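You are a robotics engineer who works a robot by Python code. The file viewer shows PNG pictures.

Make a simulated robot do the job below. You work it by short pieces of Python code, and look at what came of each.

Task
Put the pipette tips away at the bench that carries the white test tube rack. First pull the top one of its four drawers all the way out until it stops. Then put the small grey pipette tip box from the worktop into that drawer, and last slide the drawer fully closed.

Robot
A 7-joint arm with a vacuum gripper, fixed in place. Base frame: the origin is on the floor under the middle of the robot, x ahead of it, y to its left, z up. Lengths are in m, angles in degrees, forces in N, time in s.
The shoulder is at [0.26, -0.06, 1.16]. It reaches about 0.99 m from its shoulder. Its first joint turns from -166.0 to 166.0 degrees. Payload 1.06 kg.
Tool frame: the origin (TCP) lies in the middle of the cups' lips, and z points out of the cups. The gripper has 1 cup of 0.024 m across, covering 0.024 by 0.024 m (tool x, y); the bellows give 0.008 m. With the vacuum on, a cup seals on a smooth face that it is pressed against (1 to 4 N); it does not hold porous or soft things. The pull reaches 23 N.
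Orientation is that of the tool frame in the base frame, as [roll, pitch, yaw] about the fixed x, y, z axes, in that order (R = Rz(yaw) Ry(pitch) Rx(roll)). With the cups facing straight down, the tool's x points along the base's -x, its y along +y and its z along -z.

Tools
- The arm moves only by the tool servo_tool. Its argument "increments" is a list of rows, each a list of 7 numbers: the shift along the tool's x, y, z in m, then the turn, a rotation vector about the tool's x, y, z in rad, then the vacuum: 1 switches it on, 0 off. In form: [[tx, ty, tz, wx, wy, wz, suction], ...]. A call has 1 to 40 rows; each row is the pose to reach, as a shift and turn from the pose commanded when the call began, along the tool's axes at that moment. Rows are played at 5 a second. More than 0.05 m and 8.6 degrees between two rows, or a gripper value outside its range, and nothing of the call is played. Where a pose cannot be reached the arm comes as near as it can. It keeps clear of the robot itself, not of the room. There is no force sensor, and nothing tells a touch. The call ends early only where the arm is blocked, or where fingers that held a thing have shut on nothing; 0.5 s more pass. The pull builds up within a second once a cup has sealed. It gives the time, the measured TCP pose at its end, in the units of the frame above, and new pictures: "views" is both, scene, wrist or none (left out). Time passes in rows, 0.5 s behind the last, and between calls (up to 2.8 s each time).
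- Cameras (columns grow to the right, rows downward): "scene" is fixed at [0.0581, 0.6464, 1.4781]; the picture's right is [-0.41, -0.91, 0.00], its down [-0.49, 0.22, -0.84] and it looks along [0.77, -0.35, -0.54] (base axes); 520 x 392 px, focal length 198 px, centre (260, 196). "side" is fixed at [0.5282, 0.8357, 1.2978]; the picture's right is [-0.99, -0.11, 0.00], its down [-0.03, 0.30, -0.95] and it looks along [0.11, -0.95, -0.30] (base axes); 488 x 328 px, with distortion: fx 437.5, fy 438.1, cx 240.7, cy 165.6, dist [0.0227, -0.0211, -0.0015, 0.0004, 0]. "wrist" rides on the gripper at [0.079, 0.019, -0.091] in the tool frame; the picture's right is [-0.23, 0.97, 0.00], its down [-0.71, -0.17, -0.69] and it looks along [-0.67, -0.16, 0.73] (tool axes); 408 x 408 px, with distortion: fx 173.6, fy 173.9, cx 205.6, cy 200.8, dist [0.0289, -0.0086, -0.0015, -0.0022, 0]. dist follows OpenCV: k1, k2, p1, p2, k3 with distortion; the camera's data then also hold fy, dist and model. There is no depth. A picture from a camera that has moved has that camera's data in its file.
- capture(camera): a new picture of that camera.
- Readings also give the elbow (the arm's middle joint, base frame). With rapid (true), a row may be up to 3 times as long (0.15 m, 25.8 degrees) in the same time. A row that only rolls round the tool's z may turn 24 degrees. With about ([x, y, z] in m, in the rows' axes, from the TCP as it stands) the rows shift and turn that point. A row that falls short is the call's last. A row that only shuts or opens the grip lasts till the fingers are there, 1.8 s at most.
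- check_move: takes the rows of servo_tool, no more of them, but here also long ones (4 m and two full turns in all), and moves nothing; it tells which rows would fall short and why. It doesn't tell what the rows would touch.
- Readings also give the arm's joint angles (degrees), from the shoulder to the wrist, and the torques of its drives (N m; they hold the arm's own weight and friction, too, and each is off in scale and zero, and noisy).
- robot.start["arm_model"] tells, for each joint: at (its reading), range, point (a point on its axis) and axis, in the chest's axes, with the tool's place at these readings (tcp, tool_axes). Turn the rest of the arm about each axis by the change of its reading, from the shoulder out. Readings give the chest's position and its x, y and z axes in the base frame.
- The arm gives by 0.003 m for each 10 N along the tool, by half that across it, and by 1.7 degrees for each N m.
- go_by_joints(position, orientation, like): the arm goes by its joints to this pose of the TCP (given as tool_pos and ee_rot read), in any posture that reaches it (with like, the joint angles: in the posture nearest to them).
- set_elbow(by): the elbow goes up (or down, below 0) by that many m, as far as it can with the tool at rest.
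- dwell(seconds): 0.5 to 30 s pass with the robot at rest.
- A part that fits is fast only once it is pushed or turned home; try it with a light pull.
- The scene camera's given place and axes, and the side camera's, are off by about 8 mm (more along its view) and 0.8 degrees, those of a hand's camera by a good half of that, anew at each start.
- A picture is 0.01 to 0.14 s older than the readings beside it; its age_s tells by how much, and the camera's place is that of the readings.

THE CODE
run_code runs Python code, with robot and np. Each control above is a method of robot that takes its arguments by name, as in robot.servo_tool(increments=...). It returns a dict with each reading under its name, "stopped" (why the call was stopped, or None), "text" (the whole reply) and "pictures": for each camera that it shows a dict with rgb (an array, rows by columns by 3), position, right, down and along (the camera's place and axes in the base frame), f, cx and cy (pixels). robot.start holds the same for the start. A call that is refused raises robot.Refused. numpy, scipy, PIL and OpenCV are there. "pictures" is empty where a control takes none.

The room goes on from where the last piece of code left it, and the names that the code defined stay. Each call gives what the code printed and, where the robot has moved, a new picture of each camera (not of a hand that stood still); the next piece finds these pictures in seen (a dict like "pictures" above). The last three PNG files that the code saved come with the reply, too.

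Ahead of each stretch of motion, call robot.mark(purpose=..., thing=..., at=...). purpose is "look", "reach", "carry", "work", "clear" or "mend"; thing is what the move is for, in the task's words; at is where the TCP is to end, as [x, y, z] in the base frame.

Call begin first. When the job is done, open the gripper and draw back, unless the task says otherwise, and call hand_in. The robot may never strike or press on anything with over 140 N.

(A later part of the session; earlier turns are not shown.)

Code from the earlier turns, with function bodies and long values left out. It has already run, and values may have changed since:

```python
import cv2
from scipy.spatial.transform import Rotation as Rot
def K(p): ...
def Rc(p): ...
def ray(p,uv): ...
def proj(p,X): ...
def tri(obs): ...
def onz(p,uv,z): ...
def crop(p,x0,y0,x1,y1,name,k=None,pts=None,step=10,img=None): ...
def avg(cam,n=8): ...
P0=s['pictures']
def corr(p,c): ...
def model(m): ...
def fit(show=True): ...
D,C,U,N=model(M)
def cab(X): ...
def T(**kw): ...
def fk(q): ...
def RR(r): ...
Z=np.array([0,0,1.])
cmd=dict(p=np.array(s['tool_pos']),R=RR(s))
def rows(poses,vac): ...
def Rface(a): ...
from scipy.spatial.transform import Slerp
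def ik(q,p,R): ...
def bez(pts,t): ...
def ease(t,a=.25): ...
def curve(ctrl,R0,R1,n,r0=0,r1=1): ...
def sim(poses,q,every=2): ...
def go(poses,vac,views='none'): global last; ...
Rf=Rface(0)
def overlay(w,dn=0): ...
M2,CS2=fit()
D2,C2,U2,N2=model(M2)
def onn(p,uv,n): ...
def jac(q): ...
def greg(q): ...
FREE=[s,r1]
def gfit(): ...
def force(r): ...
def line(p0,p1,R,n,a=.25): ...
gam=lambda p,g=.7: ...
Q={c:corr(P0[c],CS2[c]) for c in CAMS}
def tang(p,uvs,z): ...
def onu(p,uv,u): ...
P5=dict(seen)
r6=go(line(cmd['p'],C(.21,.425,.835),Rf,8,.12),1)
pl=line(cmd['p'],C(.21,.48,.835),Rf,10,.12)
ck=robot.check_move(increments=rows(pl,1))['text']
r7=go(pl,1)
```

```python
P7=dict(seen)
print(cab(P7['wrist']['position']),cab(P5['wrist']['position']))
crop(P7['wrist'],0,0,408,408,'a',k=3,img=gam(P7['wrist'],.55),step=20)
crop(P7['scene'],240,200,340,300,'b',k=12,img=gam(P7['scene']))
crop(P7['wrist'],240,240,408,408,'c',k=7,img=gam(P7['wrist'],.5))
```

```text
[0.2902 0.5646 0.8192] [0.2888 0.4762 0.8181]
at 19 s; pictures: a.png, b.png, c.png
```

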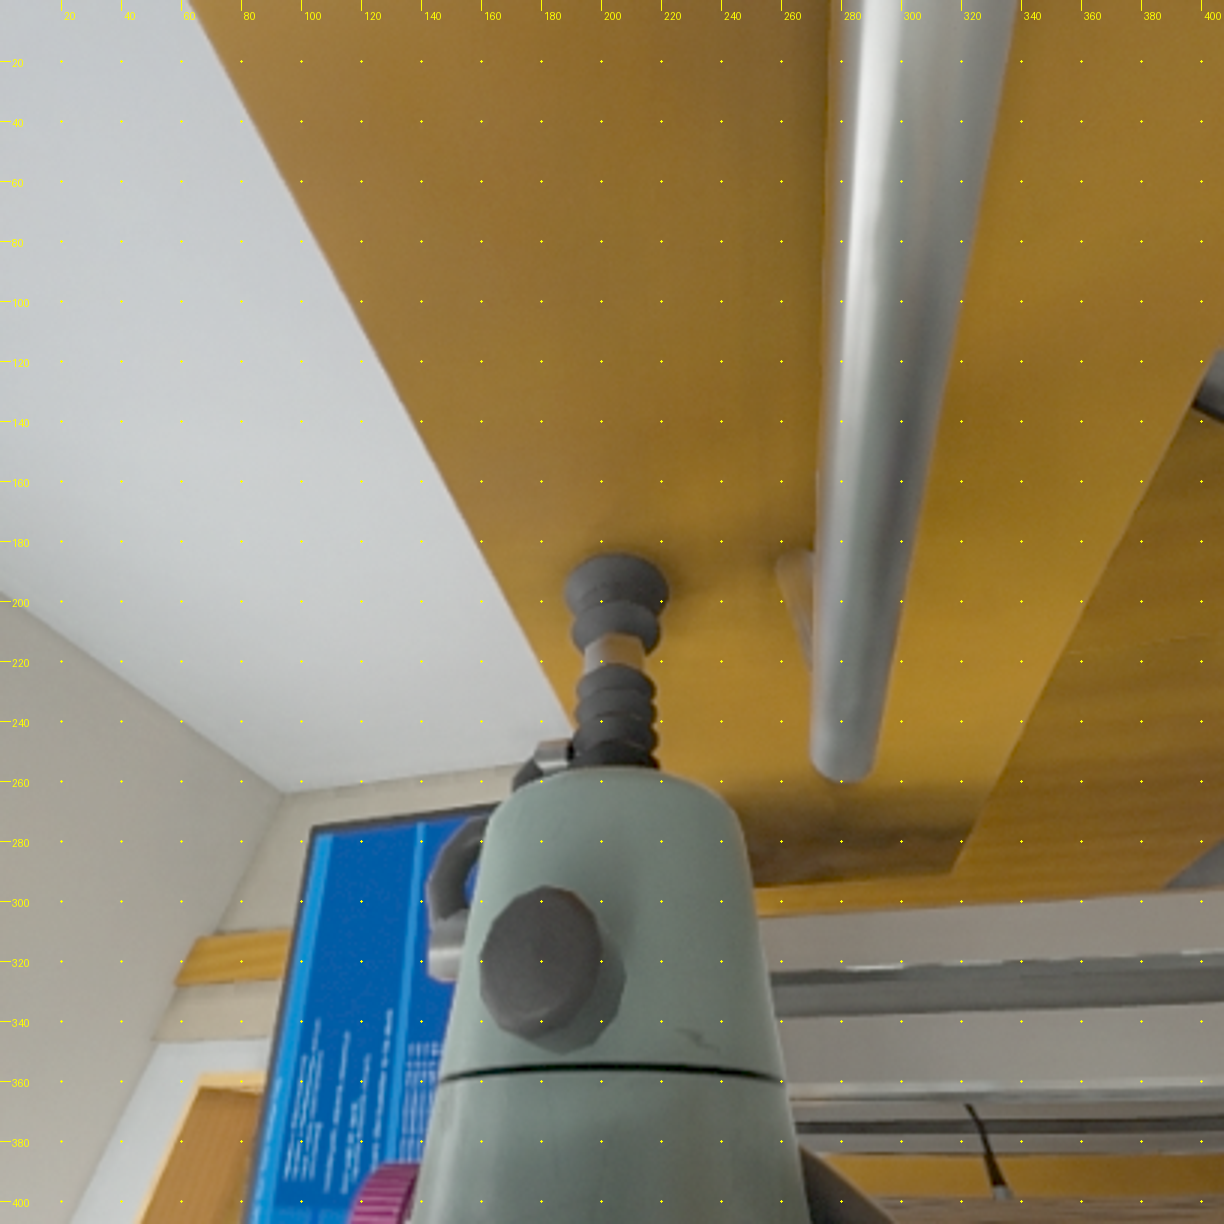

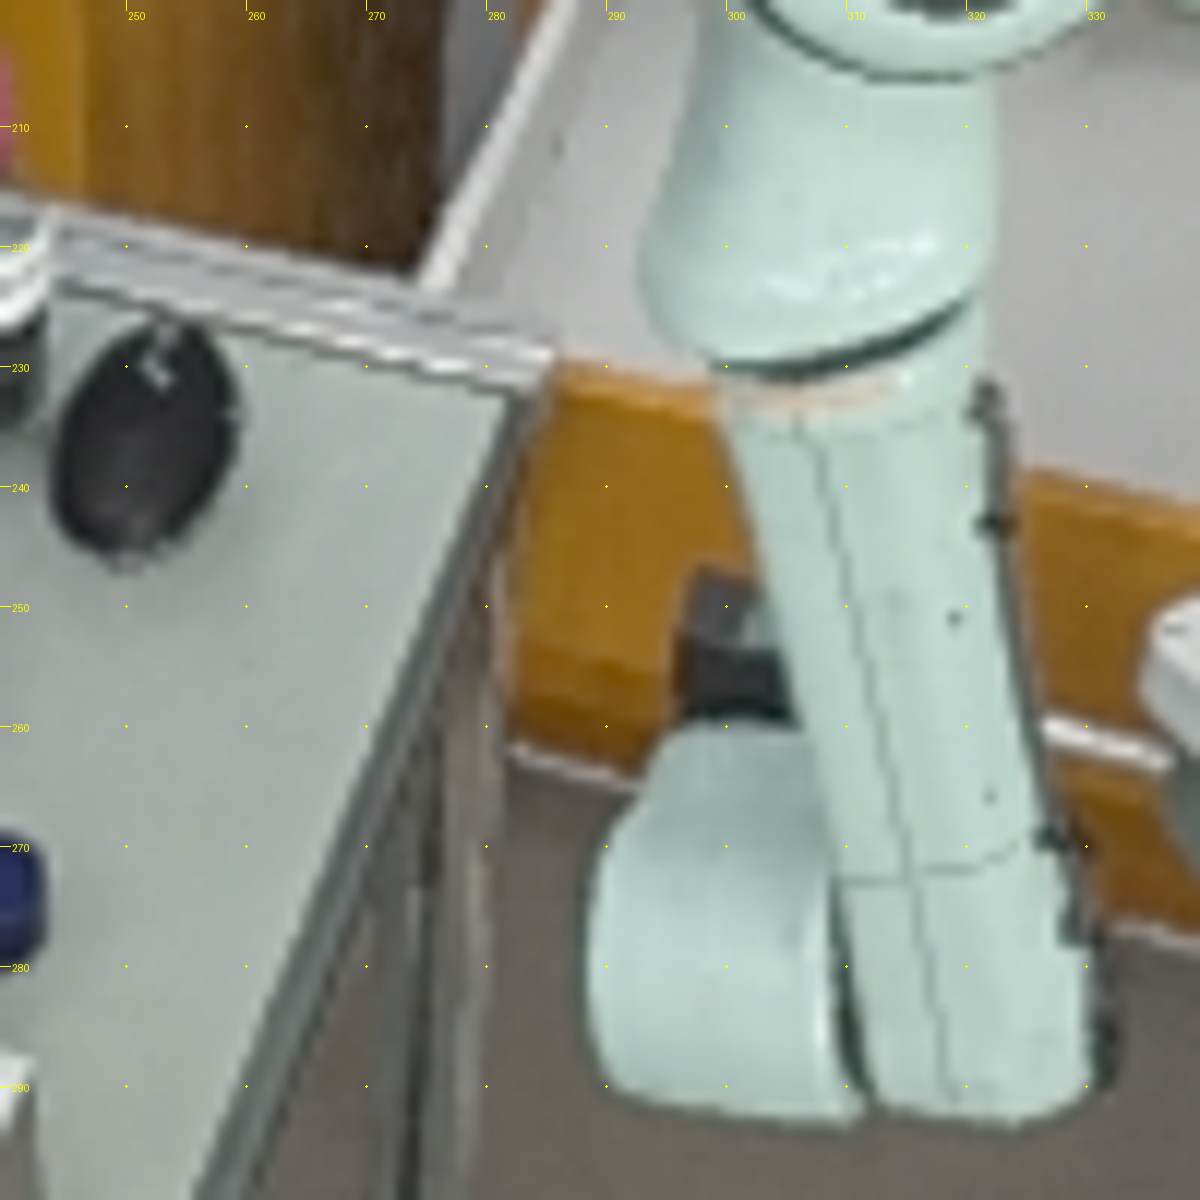

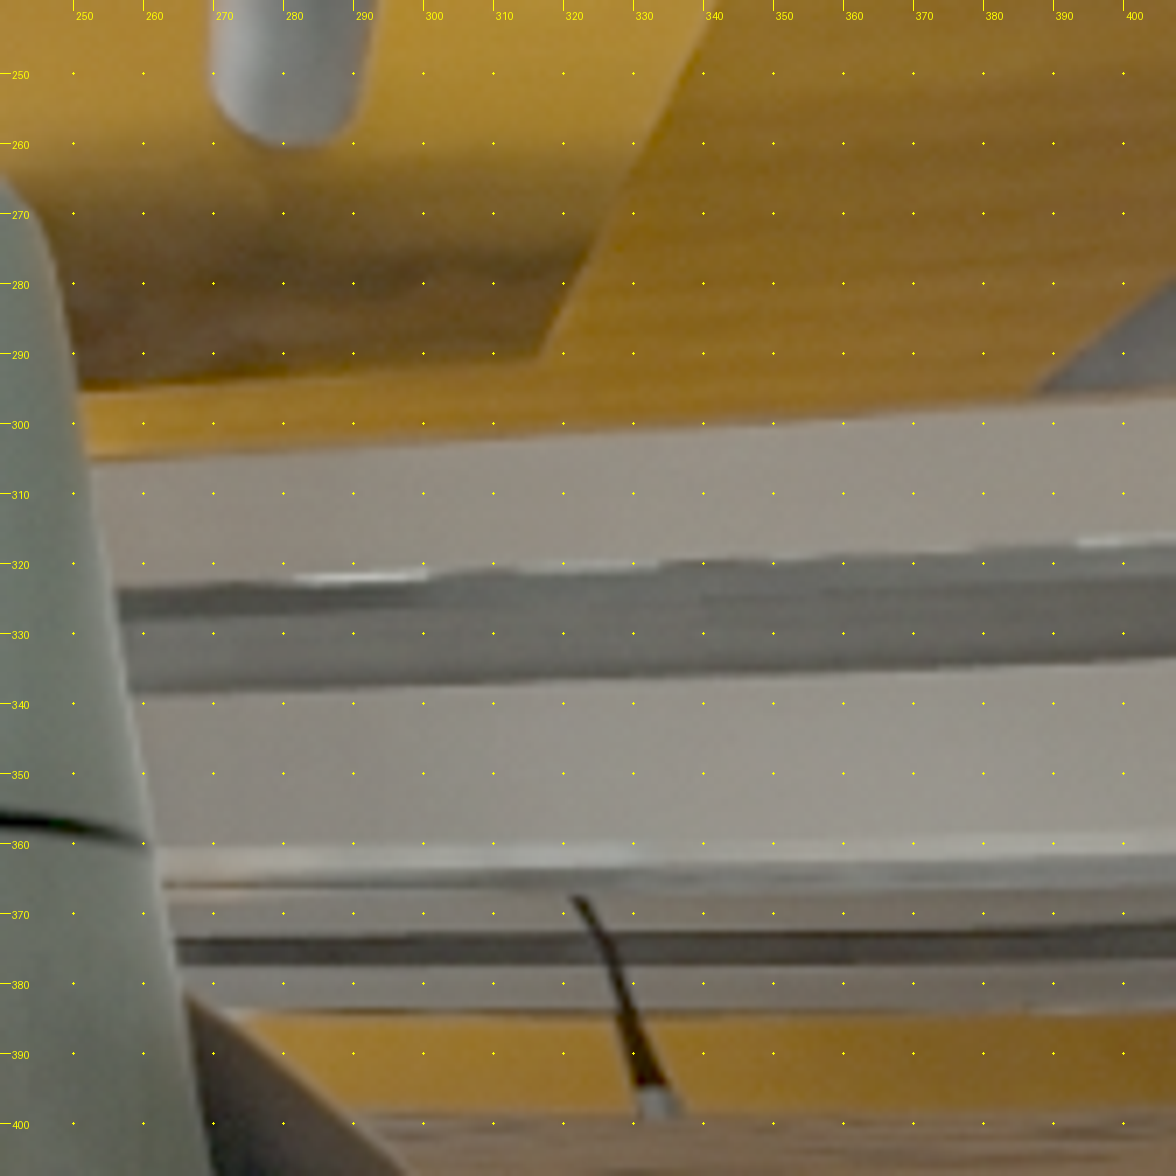

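```python
w0=corr(P0['wrist'],CS2['wrist'])
print('rail',onu(w0,(379,68),.105),onu(w0,(363,65),.105))
w=corr(P7['wrist'],CS2['wrist']);print('drawer top',onn(w,(100,70),.472),onn(w,(160,180),.472),'leg',onu(w,(300,302),.1))
print('back',onu(Q['side'],(243.5,213.5),.538))
def bd(X,lo,hi): return np.linalg.norm(np.maximum(0,np.maximum(np.array(lo)-X,X-np.array(hi))))
def body(q):
    p,R,pts=fk(q);ax=jac(q)[3:,5];ax=ax*AXS;W=pts[5];B=[]
    e1=R[:,2];e2=np.cross(ax,e1)
    for t,r in((-.05,.04),(-.04,.048),(.04,.048),(.10,.04),(.113,.025)):
        for a in np.arange(0,6.28,.5): B.append(('wrist',W+ax*t+r*(np.cos(a)*e1+np.sin(a)*e2),0))
    f=(pts[4]-W)/np.linalg.norm(pts[4]-W)
    for t in np.linspace(0,1,8): B.append(('fore',W+f*.25*t+ax*(.07-.055*t),.036))
    B+=[('cam',p+R@[.09,.022,-.103],.022),('sbox',p+R@[-.03,0,-.072],.024),('ring',p+R@[0,0,-.115],.036),('ring',p+R@[0,0,-.15],.038),('body',p+R@[0,0,-.068],.022),('cup',p+R@[0,0,-.012],.012)]
    return B
AXS=np.sign(jac(r7['joint angles'])[3:,5]@U)
def clear(poses,q,dn=.472):
    for i,(p,R) in enumerate(poses):
        q=ik(q,p,R);o={}
        for nm,X,r in body(q):
            c=cab(X)
            for k,d in dict(deck=min(bd(X,[-.4,-.232,.943],[.367,.232,.97]),bd(X,[-.4,-.22,.9],[.355,.22,.97])),cart=min(bd(c,[-1,.465,.878],[.106,.51,.9]),bd(c,[-1,.5,0],[.1,2,.88]),bd(c,[-1,.5,0],[.07,2,1.0])),
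                front=bd(c,[0,dn-.018,.725],[.58,dn,.868]),handle=bd(c,[.19,dn,.79],[.39,dn+.044,.803]),top=bd(c,[-.02,-.6,.87],[1.5,.037,.907])).items():
                if k not in o or d-r<o[k][0]:o[k]=(round(d-r,3),nm)
        print(i,cab(p).round(3),q.round(0),' '.join(f'{k}:{v[0]}{v[1]}' for k,v in o.items() if v[0]<.07))
    return q
from scipy.interpolate import CubicSpline
def spl(ctrl,R0,R1,rot,keys):
    # control points at given row numbers, smooth in time, at rest at both ends
    cs=CubicSpline(keys,np.array(ctrl),bc_type='clamped')
    from scipy.interpolate import PchipInterpolator
    pr=PchipInterpolator(keys,rot);sl=Slerp([0,1],Rot.from_matrix([R0,R1]))
    return [(cs(i),sl(float(np.clip(pr(i),0,1))).as_matrix()) for i in range(1,keys[-1]+1)]
Rd=np.array([U,np.cross(-Z,U),-Z]).T
BX=np.array([M2['bx'],M2['by'],M2['bz']])
path=spl([cmd['p'],C(.19,.494,.85),C(.18,.485,.92),C(.175,.37,1.0),C(.16,.05,1.05),BX+[0,0,.06]],Rf,Rd,[0,0,.02,.3,.85,1],[0,4,8,13,21,27])
sim(path,r7['joint angles'],30);clear(path,r7['joint angles']);print(robot.check_move(increments=rows(path+[(BX,Rd)],0))['text'])
```

```text
rail [0.105  0.4702 0.8995] [0.105  0.4701 0.86  ]
drawer top [0.2905 0.472  0.8645] [0.2316 0.472  0.8634] leg [0.1    0.511  0.7759]
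back [ 0.538  -0.0409  0.7567]
0 [0.208 0.482 0.835] [-67.  77.   9. 117. -65.  93. 106.] elbow [0.42 0.32 1.22] wrist [0.21 0.68 0.84]
26 [ 0.154 -0.09   1.012] [ 20.  60.  35.  65. -34.  64. -30.] elbow [ 0.62 -0.17  1.34] wrist [ 0.15 -0.09  1.21]
max step [0.0426 7.1822]
0 [0.208 0.482 0.835] [-67.  77.   9. 117. -65.  93. 106.] deck:0.038wrist cart:0.049wrist front:0.01cup handle:0.02cup
1 [0.203 0.485 0.837] [-67.  77.   9. 116. -65.  93. 105.] deck:0.043wrist cart:0.044wrist front:0.013cup handle:0.022cup
2 [0.196 0.49  0.841] [-67.  76.  10. 115. -64.  94. 104.] deck:0.049fore cart:0.038wrist front:0.018cup handle:0.026cup
3 [0.19  0.494 0.85 ] [-67.  75.  10. 115. -64.  94. 103.] deck:0.053fore cart:0.032wrist front:0.022cup handle:0.035cup
4 [0.186 0.497 0.864] [-67.  73.  10. 116. -64.  95. 102.] deck:0.053wrist cart:0.03wrist front:0.025cup handle:0.049cup
5 [0.183 0.497 0.881] [-67.  71.  10. 117. -64.  95. 101.] deck:0.043cam cart:0.029sbox front:0.027cup handle:0.066cup
6 [0.181 0.493 0.9  ] [-66.  68.  10. 119. -64.  95. 100.] deck:0.036cam cart:0.032sbox front:0.034cup
7 [0.18  0.485 0.92 ] [-65.  65.  10. 122. -65.  94. 100.] deck:0.034wrist cart:0.037wrist front:0.046cup
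8 [0.179 0.472 0.938] [-63.  61.  10. 125. -66.  92.  99.] deck:0.026wrist cart:0.044wrist front:0.06cup
9 [0.178 0.453 0.956] [-60.  56.  10. 129. -69.  88.  97.] deck:0.019wrist cart:0.054sbox
10 [0.177 0.429 0.971] [-56.  51.  11. 132. -73.  83.  95.] deck:0.031wrist cart:0.053sbox
11 [0.176 0.402 0.986] [-51.  45.  11. 136. -77.  76.  92.] deck:0.064wrist cart:0.059sbox
12 [0.175 0.37  1.   ] [-46.  40.  10. 138. -81.  70.  89.] 
13 [0.173 0.335 1.013] [-40.  36.   9. 139. -85.  63.  84.] 
14 [0.172 0.297 1.024] [-33.  31.   8. 139. -88.  54.  77.] 
15 [0.17  0.257 1.034] [-26.  28.   7. 137. -87.  45.  68.] 
16 [0.168 0.215 1.043] [-20.  27.   7. 133. -82.  37.  56.] 
17 [0.166 0.173 1.049] [-13.  27.   8. 128. -70.  32.  39.] 
18 [0.164 0.131 1.052] [ -4.  30.  14. 120. -57.  32.  20.] 
19 [0.162 0.09  1.053] [  4.  33.  20. 112. -47.  36.   6.] 
20 [0.16 0.05 1.05] [ 10.  37.  25. 104. -41.  41.  -5.] 
21 [0.158 0.013 1.044] [ 14.  42.  28.  96. -38.  45. -12.] 
22 [ 0.157 -0.021  1.036] [ 17.  47.  30.  88. -36.  50. -18.] 
23 [ 0.156 -0.049  1.028] [ 19.  52.  32.  80. -35.  55. -22.] 
24 [ 0.155 -0.071  1.02 ] [ 20.  56.  34.  73. -34.  59. -26.] 
25 [ 0.154 -0.085  1.014] [ 20.  59.  35.  68. -34.  63. -29.] 
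26 [ 0.154 -0.09   1.012] [ 20.  60.  35.  65. -34.  64. -30.] 
every row is in reach
at 19 s; pictures: scene, wrist, side
```

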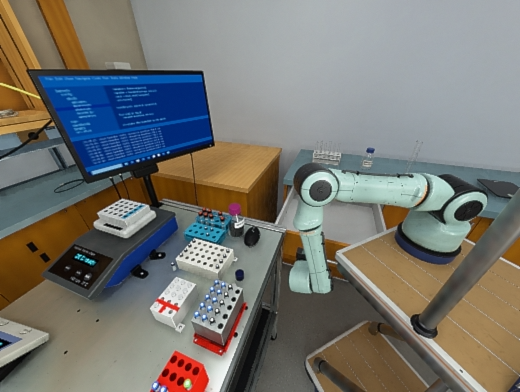

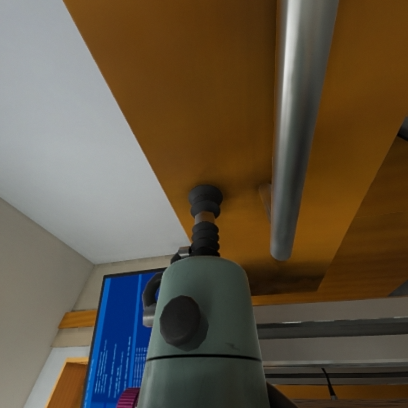

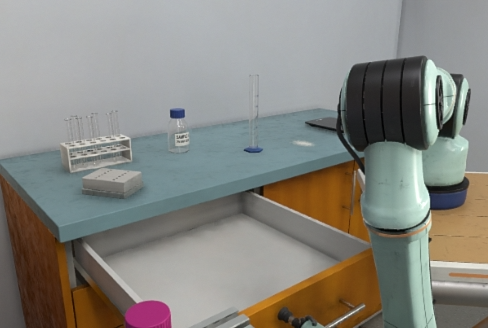

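```python
def shift(a,b,x0,y0,x1,y1):
    f=lambda p:cv2.cvtColor(p['rgb'][y0:y1,x0:x1],cv2.COLOR_RGB2GRAY).astype(np.float32)
    W=np.eye(2,3,dtype=np.float32);cc,W=cv2.findTransformECC(f(a),f(b),W,cv2.MOTION_TRANSLATION);return W[:,2].round(2),round(cc,3)
print('cart',shift(P0['scene'],P7['scene'],140,195,262,360),'bench',shift(P0['side'],P7['side'],50,100,200,200))
def clear(poses,q,dn=.472):
    for i,(p,R) in enumerate(poses):
        q=ik(q,p,R);o={}
        for nm,X,r in body(q):
            c=cab(X)
            for k,d in dict(deck=min(bd(X,[-.4,-.232,.943],[.367,.232,.97]),bd(X,[-.4,-.22,.9],[.355,.22,.97])),cart=min(bd(c,[-1,.467,.858],[.106,.51,.9]),bd(c,[-1,.5,0],[.1,2,.88]),bd(c,[-1,.5,0],[.07,2,1.0])),
                front=bd(c,[0,dn-.018,.725],[.58,dn,.868]),handle=bd(c,[.19,dn,.79],[.39,dn+.044,.803]),top=bd(c,[-.02,-.6,.87],[1.5,.037,.907])).items():
                if k not in o or d-r<o[k][0]:o[k]=(round(d-r,3),nm)
        print(i,cab(p).round(3),q.round(0),' '.join(f'{k}:{v[0]}{v[1]}' for k,v in o.items() if v[0]<.07))
    return q
path=spl([cmd['p'],C(.191,.495,.85),C(.177,.492,.92),C(.168,.39,1.01),C(.158,.06,1.055),BX+[0,0,.05]],Rf,Rd,[0,0,.04,.33,.87,1],[0,4,8,13,21,27])
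sim(path,r7['joint angles'],30);clear(path[:14],r7['joint angles']);print(robot.check_move(increments=rows(path+[(BX,Rd)],0))['text'])
```

```text
cart (array([-0.01,  0.01], dtype=float32), 1.0) bench (array([-0.02, -0.  ], dtype=float32), 0.992)
0 [0.208 0.482 0.835] [-67.  77.   9. 117. -65.  93. 106.] elbow [0.42 0.32 1.22] wrist [0.21 0.68 0.84]
26 [ 0.154 -0.09   1.002] [ 20.  61.  35.  66. -34.  63. -30.] elbow [ 0.62 -0.17  1.33] wrist [ 0.15 -0.09  1.2 ]
max step [0.0443 7.1076]
0 [0.208 0.482 0.835] [-67.  77.   9. 117. -65.  93. 106.] deck:0.038wrist cart:0.049wrist front:0.01cup handle:0.02cup
1 [0.203 0.485 0.837] [-67.  77.   9. 116. -65.  93. 105.] deck:0.043wrist cart:0.045wrist front:0.013cup handle:0.022cup
2 [0.197 0.49  0.842] [-67.  76.  10. 115. -64.  94. 104.] deck:0.048wrist cart:0.039wrist front:0.018cup handle:0.027cup
3 [0.191 0.495 0.85 ] [-67.  75.  10. 115. -64.  94. 103.] deck:0.053fore cart:0.033wrist front:0.023cup handle:0.035cup
4 [0.186 0.499 0.863] [-67.  73.  10. 116. -64.  95. 102.] deck:0.053cam cart:0.031wrist front:0.027cup handle:0.048cup
5 [0.182 0.5   0.88 ] [-67.  71.  10. 117. -64.  95. 101.] deck:0.042cam cart:0.028sbox front:0.03cup handle:0.066cup
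6 [0.179 0.498 0.9  ] [-66.  68.  11. 119. -64.  94. 100.] deck:0.035cam cart:0.03sbox front:0.038cup
7 [0.177 0.492 0.92 ] [-65.  64.  11. 121. -65.  93.  99.] deck:0.036cam cart:0.034wrist front:0.05cup
8 [0.175 0.481 0.94 ] [-63.  60.  11. 124. -66.  91.  98.] deck:0.031cam cart:0.047wrist front:0.064cup
9 [0.173 0.466 0.959] [-60.  55.  12. 128. -68.  87.  96.] deck:0.033wrist cart:0.049sbox
10 [0.171 0.445 0.977] [-56.  49.  13. 131. -71.  82.  93.] deck:0.046wrist cart:0.047sbox
11 [0.17  0.42  0.994] [-51.  44.  13. 135. -74.  76.  90.] cart:0.051sbox
12 [0.168 0.39  1.01 ] [-46.  38.  13. 137. -78.  69.  86.] 
13 [0.167 0.356 1.024] [-40.  33.  12. 138. -81.  62.  80.] 
every row is in reach
at 19 s; pictures: scene, wrist, side
```

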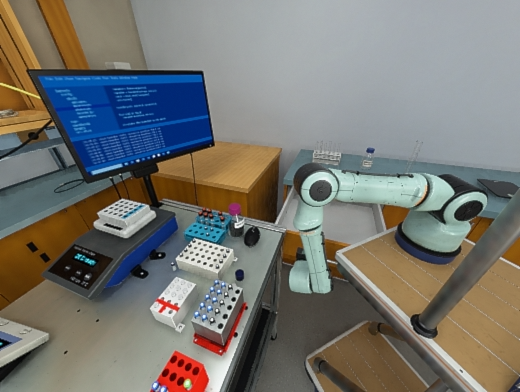

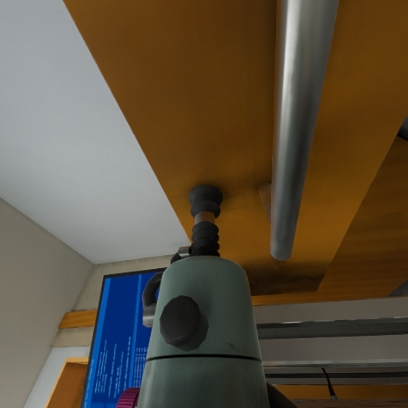

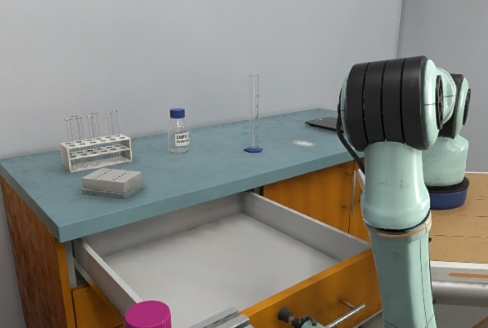

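```python
L=lambda X:[float(v) for v in X]
robot.mark(purpose='clear',thing='top drawer',at=L(cmd['p']))
r8=go([(cmd['p'],Rf)],0,views='wrist');force(r8)
assert r8['stopped'] is None and cab(r8['tool_pos'])[1]>.478
robot.mark(purpose='reach',thing='pipette tip box',at=L(BX))
r9=go(path,0);force(r9)
crop(r8['pictures']['wrist'],0,0,408,408,'a',k=2,img=gam(r8['pictures']['wrist'],.55),step=20)
```

```text
time_s: 20.8
tool_pos: [0.5313, 0.2, 0.8365]
ee_rot: [-90.0, 0.0, -134.7]
joint angles: [-66.9, 76.6, 9.3, 117.9, -64.8, 92.3, 106.8]
joint torques: [0.1, -20.59, -0.55, 1.1, 0.02, 0.65, -0.03]
elbow: [0.4168, 0.321, 1.2192]
joints allow a turn about the tool's z of: [100.0, -280.0]
chest position: [0.2607, 0.0016, 1.1598]
chest axes: [[1.0, 0.0, -0.0009], [0.0, 1.0, -0.0008], [0.0009, 0.0008, 1.0]]
cab [0.2102 0.4802 0.8365] err mm [-0.3 -0.   1.5] deg [-0.   -0.    0.15]
force by arm (u,n,z) [ 0.7 -0.9  2.1] res [-0.26 -0.15 -0.22  0.42 -0.46 -0.46 -0.03]
time_s: 27.4
tool_pos: [0.974, -0.162, 1.0048]
ee_rot: [-179.8, 0.2, -134.8]
joint angles: [19.6, 59.7, 33.6, 66.2, -32.4, 62.7, -30.2]
joint torques: [-0.51, -25.16, 1.92, -5.91, -0.62, -0.04, 0.02]
elbow: [0.6178, -0.165, 1.3397]
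joints allow a turn about the tool's z of: [230.0, -160.0]
chest position: [0.2615, -0.0011, 1.1601]
chest axes: [[1.0, 0.0, -0.0014], [0.0, 1.0, 0.0005], [0.0014, -0.0005, 1.0]]
cab [ 0.1546 -0.089   1.0048] err mm [-1.4  0.5  3.2] deg [ 0.   -0.28  0.05]
force by arm (u,n,z) [ 1.   1.2 -0.3] res [-0.59 -0.26 -1.07  0.06  0.51 -0.32  0.02]
at 27 s; pictures: scene, wrist, side, a.png
```

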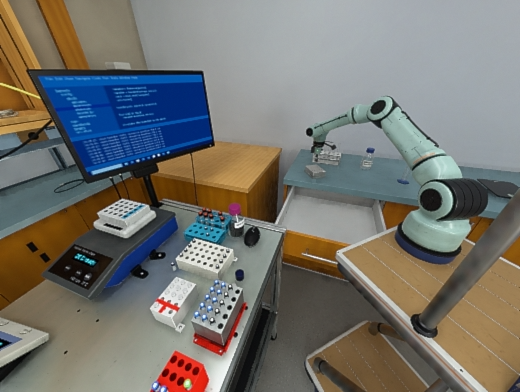

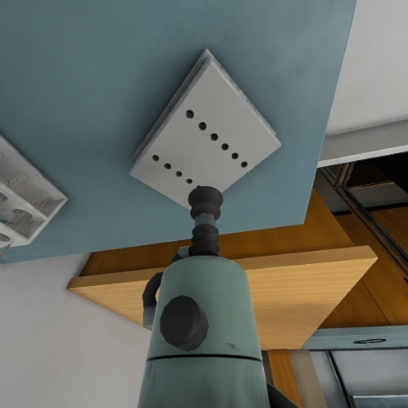

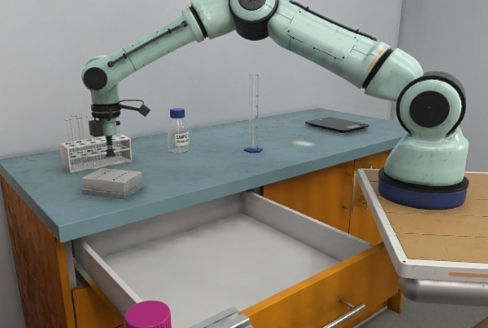

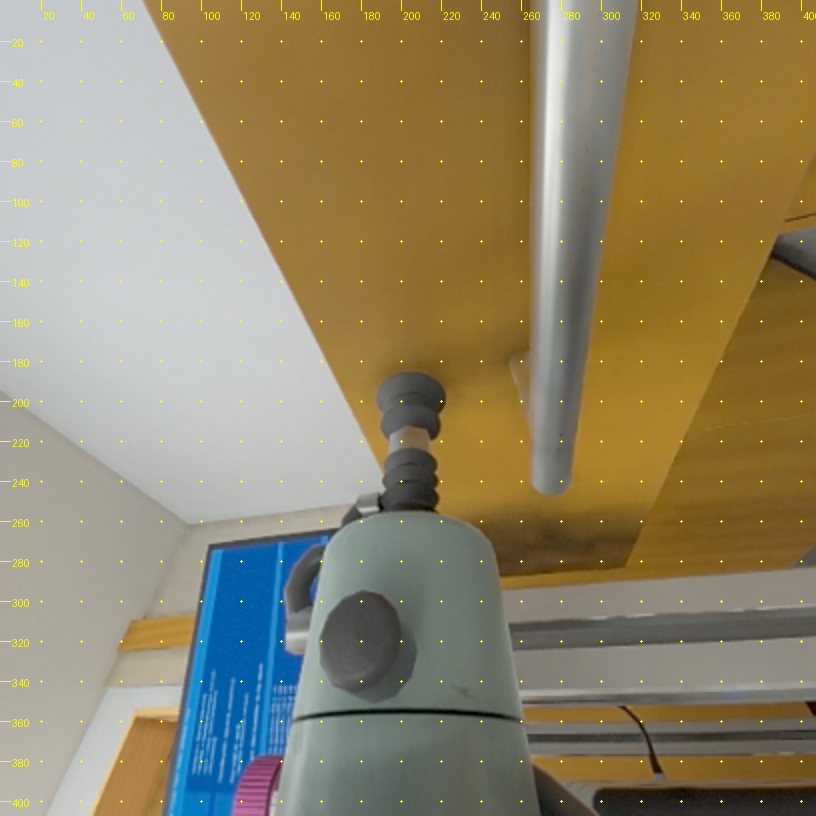

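```python
P9=dict(seen);w=corr(P9['wrist'],CS2['wrist'])
crop(w,115,35,295,215,'a',k=7,pts=proj(w,[D2[k] for k in ('bx_l','bx_n','bx_r','bx_f')]+[BX]))
crop(P9['side'],70,130,150,205,'b',k=14,pts=proj(Q['side'],[r9['tool_pos'],BX]))
crop(P9['side'],170,270,300,328,'c',k=11)
print('drawer',shift(P7['side'],P9['side'],225,205,260,225))
```

```text
drawer (array([-0.57,  0.07], dtype=float32), 0.994)
at 27 s; pictures: a.png, b.png, c.png
```

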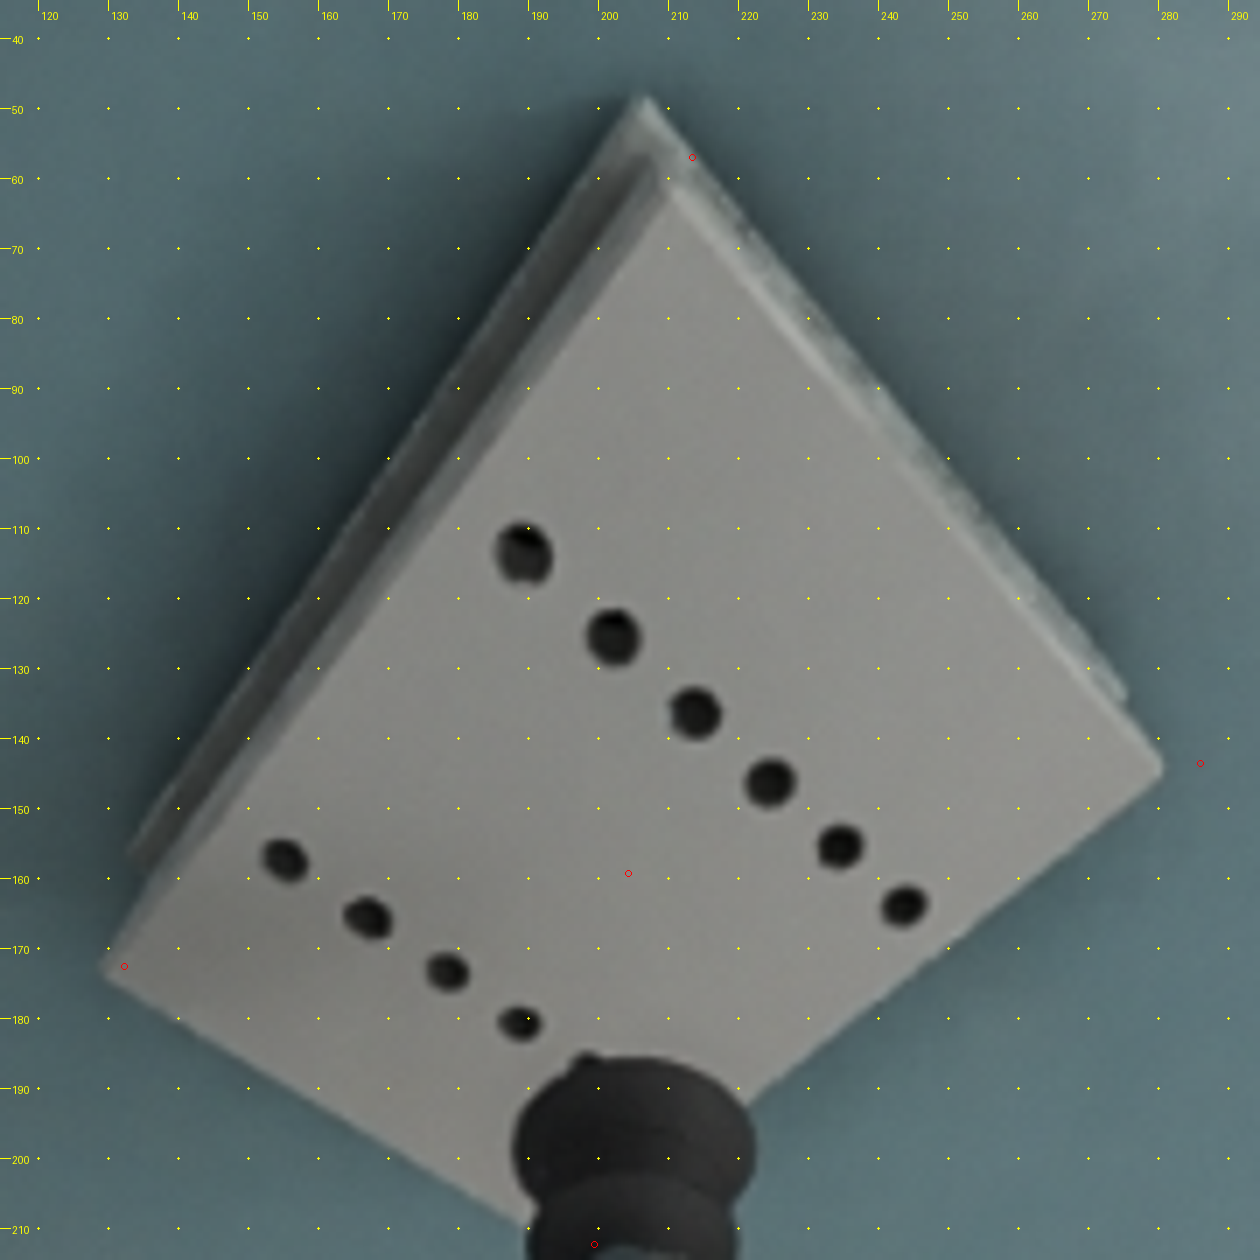

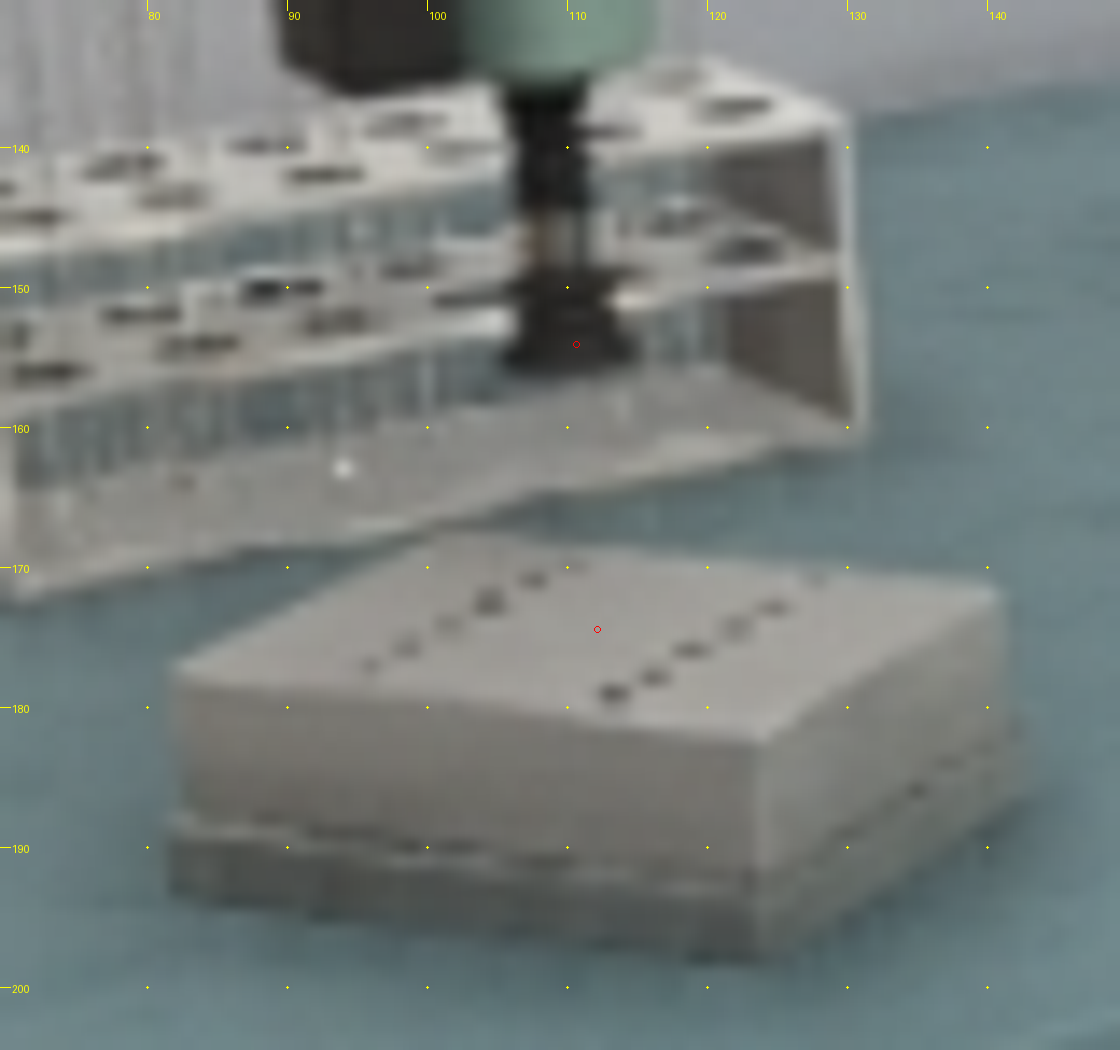

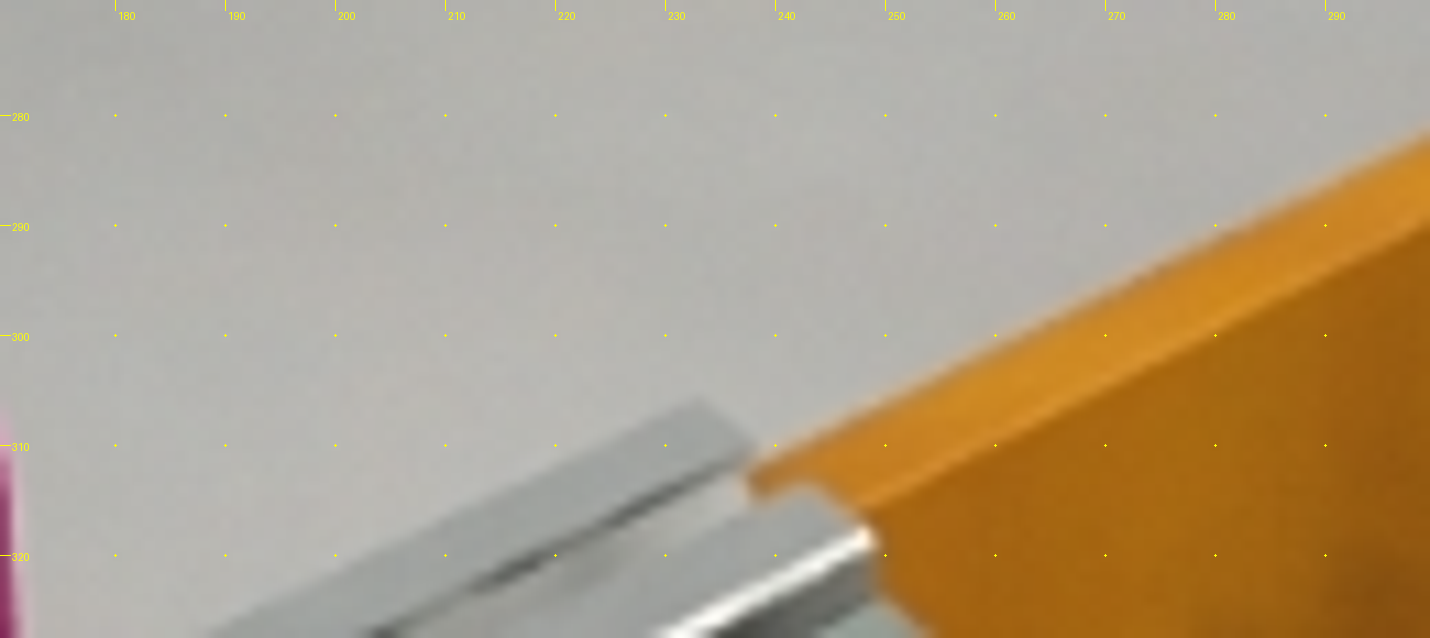

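```python
H=[((189.5,113.5),(127.7,171)),((243.7,164),(113.3,179)),((155.3,157.3),(110.3,169.9)),((189,180.7),(101.5,174.1)),((224.6,146.4),(118.8,176)),((129,172.7),(102,167.3)),((281,144),(124,182.3)),((210.5,61),(140.8,171.4))]
XS=[]
for a,b in H:
    X,r=tri([(w,a),(Q['side'],np.array(b)+[.6,-.8])]);XS.append(X);print(X,r)
zt=np.mean(XS,0)[2];h=[onz(w,a,zt) for a,b in H]
far6=h[2]+(h[3]-h[2])*5/3
print(zt,(h[0]+h[1]+h[2]+far6)/4,(h[5]+h[6])/2,np.linalg.norm(h[0]-h[2]),np.linalg.norm(h[5]-h[7]),np.linalg.norm(h[6]-h[7]))
print(onn(Q['side'],(280,299.7),.472),onz(Q['side'],(280,299.7),.8645),cab(onz(Q['side'],(280,299.7),.8645)),cab(onz(Q['side'],(233,305.7),.8995)))
```

```text
[ 0.946  -0.1929  0.9544] [array([ 0.4, -2.1]), array([-0.5, -0.1])]
[ 0.9584 -0.13    0.9538] [array([ 0.3, -0.9]), array([-0.3, -0.1])]
[ 0.9954 -0.2014  0.953 ] [array([ 0.2, -0.9]), array([-0.3, -0.2])]
[ 1.0024 -0.1637  0.9536] [array([ 0.1, -0.5]), array([-0.2, -0.1])]
[ 0.9541 -0.1548  0.9532] [array([ 0.3, -0.9]), array([-0.3, -0.1])]
[ 1.0239 -0.2166  0.9542] [array([ 0.1, -0.5]), array([-0.2, -0.1])]
[ 0.9267 -0.115   0.9518] [array([ 0.9, -2. ]), array([-0.7, -0.2])]
[ 0.9125 -0.1959  0.9532] [array([ 0.6, -3. ]), array([-0.6, -0. ])]
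0.9534140843897613 [ 0.9777 -0.1653  0.9534] [ 0.9766 -0.1659  0.9534] 0.04926228298936462 0.11335685503117143 0.08143347128439578
[0.2032 0.472  0.8662] [0.542  0.1966 0.8645] [0.205  0.4702 0.8645] [0.1028 0.4735 0.8995]
at 27 s; pictures: none, as the robot has not moved
```

```python
FREE+=[r8,r9];GM=gfit()
G=np.array([.9775,-.1655,.9475]);p0=cmd['p'].copy()
ps=[(np.r_[p0[:2]+(G[:2]-p0[:2])*f,z],Rd) for f,z in zip([.2,.55,.85,1,1,1,1],[.995,.982,.968,.958,.952,.949,G[2]])]
r10=go(ps,[0,0,0,1,1,1,1]);force(r10)
```

```text
[49.7883 19.724   5.0609] [-0.34 -0.42 -0.51 -0.32  0.48  0.02 -0.07 -0.33  0.35 -0.35  0.23 -0.5  -0.4  -0.07  0.1  -0.36 -0.56  0.84 -0.22 -0.31 -0.03 -0.51 -0.01 -1.08  0.21  0.58
 -0.04  0.02]
time_s: 29.1
tool_pos: [0.9765, -0.165, 0.9513]
ee_rot: [-179.9, 0.1, -134.9]
joint angles: [19.5, 64.1, 33.2, 66.0, -34.9, 59.1, -29.2]
joint torques: [-0.49, -9.98, -0.22, 0.05, 0.43, -0.04, -0.03]
elbow: [0.6295, -0.1681, 1.3113]
joints allow a turn about the tool's z of: [230.0, -160.0]
chest position: [0.261, -0.0017, 1.1594]
chest axes: [[1.0, 0.0, -0.0008], [0.0, 1.0, 0.0003], [0.0008, -0.0003, 1.0]]
cab [ 0.155  -0.0929  0.9513] err mm [-1.   0.5  3.8] deg [ 0.   -0.14 -0.05]
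force by arm (u,n,z) [ -1.   -1.1 -22.4] res [-0.4  -0.01 -0.57 -0.3   0.4   0.22 -0.03]
at 29 s; pictures: scene, wrist, side
```

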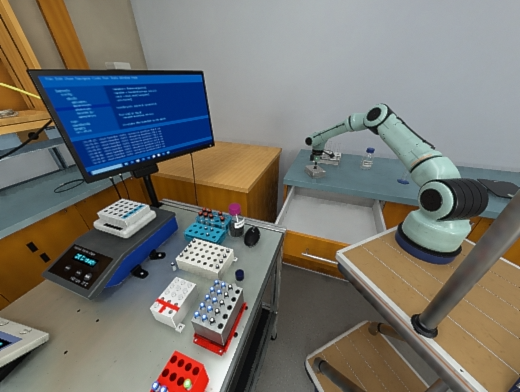

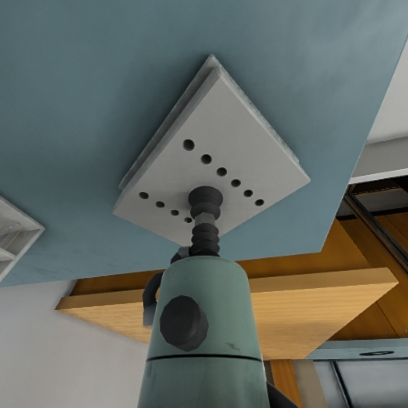

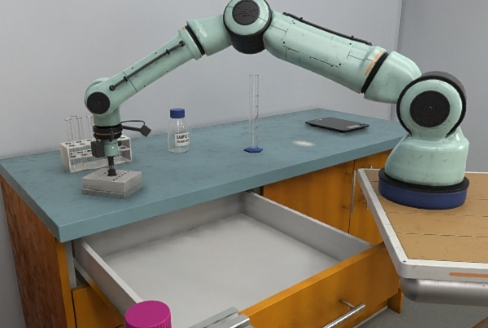

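```python
P10=dict(seen)
c0=cab(cmd['p']);PL=C(.21,.23,.797)
path=curve([cmd['p'],C(c0[0],c0[1],1.02),C(.17,.03,1.02),C(.21,.25,1.03),C(.21,.23,.93),C(.21,.23,.815)],Rd,Rd,22)
sim(path,r10['joint angles'],2)
ck=robot.check_move(increments=rows(path+[(PL,Rd)],1))['text'];print(ck);assert 'every row' in ck
assert all(p[2]>.972 for p,R in path if -.06<cab(p)[1]<.125)
robot.mark(purpose='carry',thing='pipette tip box',at=L(PL))
r11=go(path,1);force(r11)
```

```text
0 [ 0.155 -0.094  0.95 ] [ 19.  65.  33.  65. -35.  59. -29.] elbow [ 0.63 -0.17  1.31] wrist [ 0.15 -0.09  1.15]
2 [ 0.155 -0.088  0.97 ] [ 20.  62.  33.  67. -34.  60. -29.] elbow [ 0.63 -0.17  1.32] wrist [ 0.16 -0.09  1.17]
4 [ 0.16  -0.053  0.994] [ 20.  56.  33.  76. -33.  57. -26.] elbow [ 0.61 -0.16  1.36] wrist [ 0.16 -0.05  1.19]
6 [0.169 0.003 1.006] [ 19.  49.  33.  89. -31.  51. -21.] elbow [ 0.58 -0.15  1.41] wrist [0.17 0.   1.2 ]
8 [0.178 0.061 1.007] [ 18.  43.  32. 100. -30.  45. -16.] elbow [ 0.56 -0.13  1.44] wrist [0.18 0.06 1.21]
10 [0.188 0.118 0.999] [ 15.  39.  31. 110. -30.  39. -10.] elbow [ 0.54 -0.11  1.46] wrist [0.19 0.12 1.2 ]
12 [0.198 0.172 0.978] [ 10.  37.  28. 119. -32.  32.  -4.] elbow [ 0.53 -0.09  1.47] wrist [0.2  0.17 1.18]
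14 [0.206 0.213 0.937] [  2.  38.  21. 126. -37.  22.   5.] elbow [ 0.54 -0.05  1.46] wrist [0.21 0.21 1.14]
16 [0.209 0.229 0.882] [ -7.  44.  12. 127. -41.  13.  11.] elbow [ 0.57 -0.01  1.43] wrist [0.21 0.23 1.08]
18 [0.21  0.23  0.839] [-12.  50.   6. 126. -43.   6.  13.] elbow [0.59 0.01 1.4 ] wrist [0.21 0.23 1.04]
20 [0.21  0.23  0.818] [-14.  53.   3. 125. -43.   3.  14.] elbow [0.6  0.03 1.38] wrist [0.21 0.23 1.02]
21 [0.21  0.23  0.815] [-15.  53.   3. 125. -43.   3.  14.] elbow [0.6  0.03 1.38] wrist [0.21 0.23 1.01]
max step [0.0294 0.    ]
every row is in reach
time_s: 34.6
tool_pos: [0.7073, 0.0242, 0.8171]
ee_rot: [-179.9, 0.2, -134.9]
joint angles: [-14.9, 52.5, 2.7, 124.8, -39.6, 3.3, 10.9]
joint torques: [-0.93, -10.55, -0.75, 0.02, -0.06, -0.05, -0.06]
elbow: [0.5984, 0.0321, 1.3794]
joints allow a turn about the tool's z of: [260.0, -230.0]
chest position: [0.2611, -0.0013, 1.1594]
chest axes: [[1.0, 0.0, -0.0009], [0.0, 1.0, 0.0], [0.0009, 0.0, 1.0]]
cab [0.2107 0.2314 0.8171] err mm [-1.5  0.5  2.1] deg [ 0.07 -0.21 -0.05]
force by arm (u,n,z) [ -0.   -0.  -19.7] res [-0.93  0.04 -0.79  0.02 -0.06 -0.06 -0.06]
at 35 s; pictures: scene, wrist, side
```

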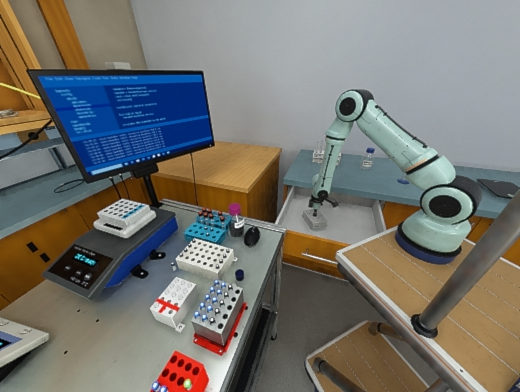

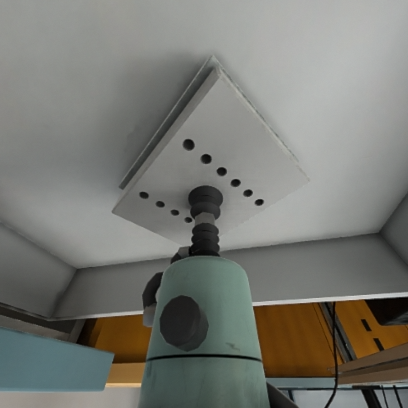

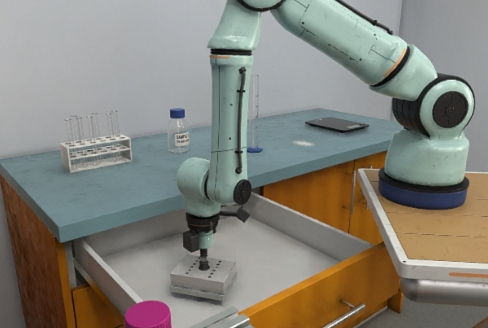

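```python
P11=dict(seen);w=corr(P11['wrist'],CS2['wrist'])
for z in (.75,.755,.76):
    print(z,cab(onz(w,(77,269),z)),cab(onz(w,(380,232.7),z)),cab(onz(Q['side'],(243,213.5),z)),cab(onz(Q['scene'],(285.7,212),z)),cab(onz(Q['scene'],(373,212),z)))
w9=corr(P9['wrist'],CS2['wrist']);w10=corr(P10['wrist'],CS2['wrist'])
print(tri([(w9,(304,223)),(w10,(321,251)),(Q['side'],(58.2,226.7))]))
crop(w,0,180,408,400,'a',k=4,step=20,img=gam(w,.6))
```

```text
0.75 [ 0.025  -0.0652  0.75  ] [0.0186 0.4549 0.75  ] [ 0.5464 -0.0538  0.75  ] [0.0396 0.1704 0.75  ] [ 0.5405 -0.0098  0.75  ]
0.755 [ 0.0333 -0.0551  0.755 ] [0.0272 0.4485 0.755 ] [ 0.5393 -0.0449  0.755 ] [0.0409 0.1771 0.755 ] [ 0.5383 -0.0019  0.755 ]
0.76 [ 0.0417 -0.0451  0.76  ] [0.0358 0.442  0.76  ] [ 0.5321 -0.036   0.76  ] [0.0422 0.1837 0.76  ] [0.5362 0.0059 0.76  ]
(array([1.0097, 0.0527, 0.9088]), [array([ 0.4, -0.3]), array([-0.1, -1.1]), array([-0.8, -0.7])])
at 35 s; pictures: a.png
```

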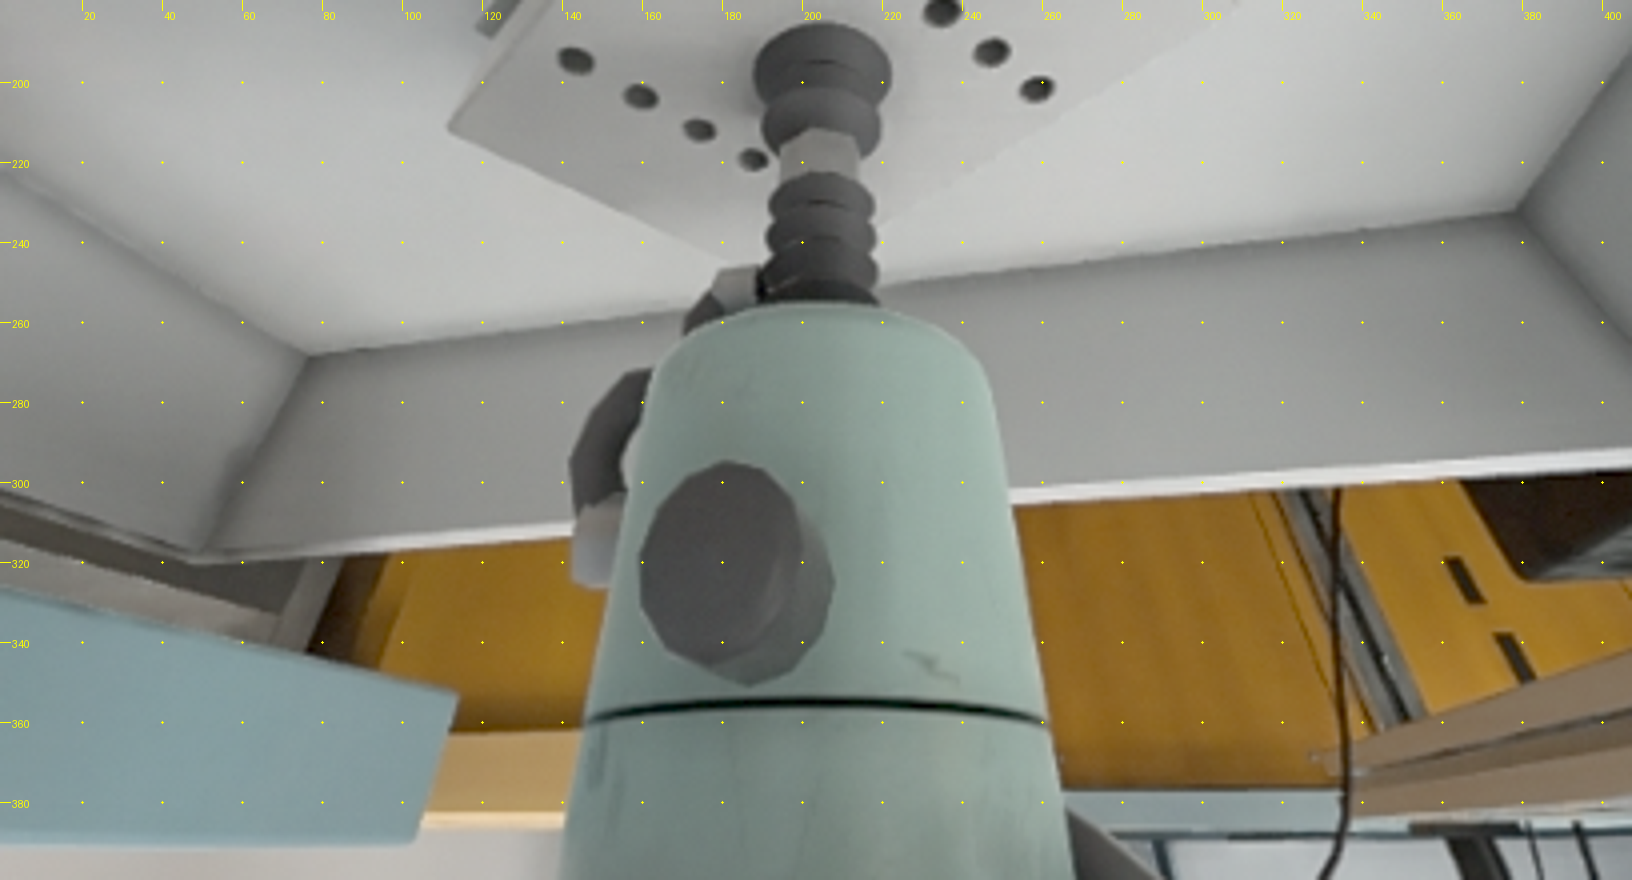

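```python
r12=go([(C(.21,.23,z),Rd) for z in (.812,.806,.802,.799,.7975)],1);force(r12)
```

```text
time_s: 35.8
tool_pos: [0.7085, 0.0245, 0.8007]
ee_rot: [-179.9, 0.2, -134.9]
joint angles: [-16.1, 54.8, 1.3, 123.8, -39.2, 1.5, 10.9]
joint torques: [0.07, -8.43, -0.38, 0.41, 0.05, 0.22, -0.08]
elbow: [0.6069, 0.0415, 1.3657]
joints allow a turn about the tool's z of: [260.0, -230.0]
chest position: [0.261, -0.0013, 1.1594]
chest axes: [[1.0, 0.0, -0.0007], [0.0, 1.0, 0.0], [0.0007, 0.0, 1.0]]
cab [0.2097 0.2308 0.8007] err mm [-0.3  0.8  3.2] deg [ 0.07 -0.21 -0.05]
force by arm (u,n,z) [  0.3  -0.7 -25.1] res [-0.26  0.02 -0.18 -0.04  0.02  0.13 -0.08]
at 36 s; pictures: scene, wrist, side
```

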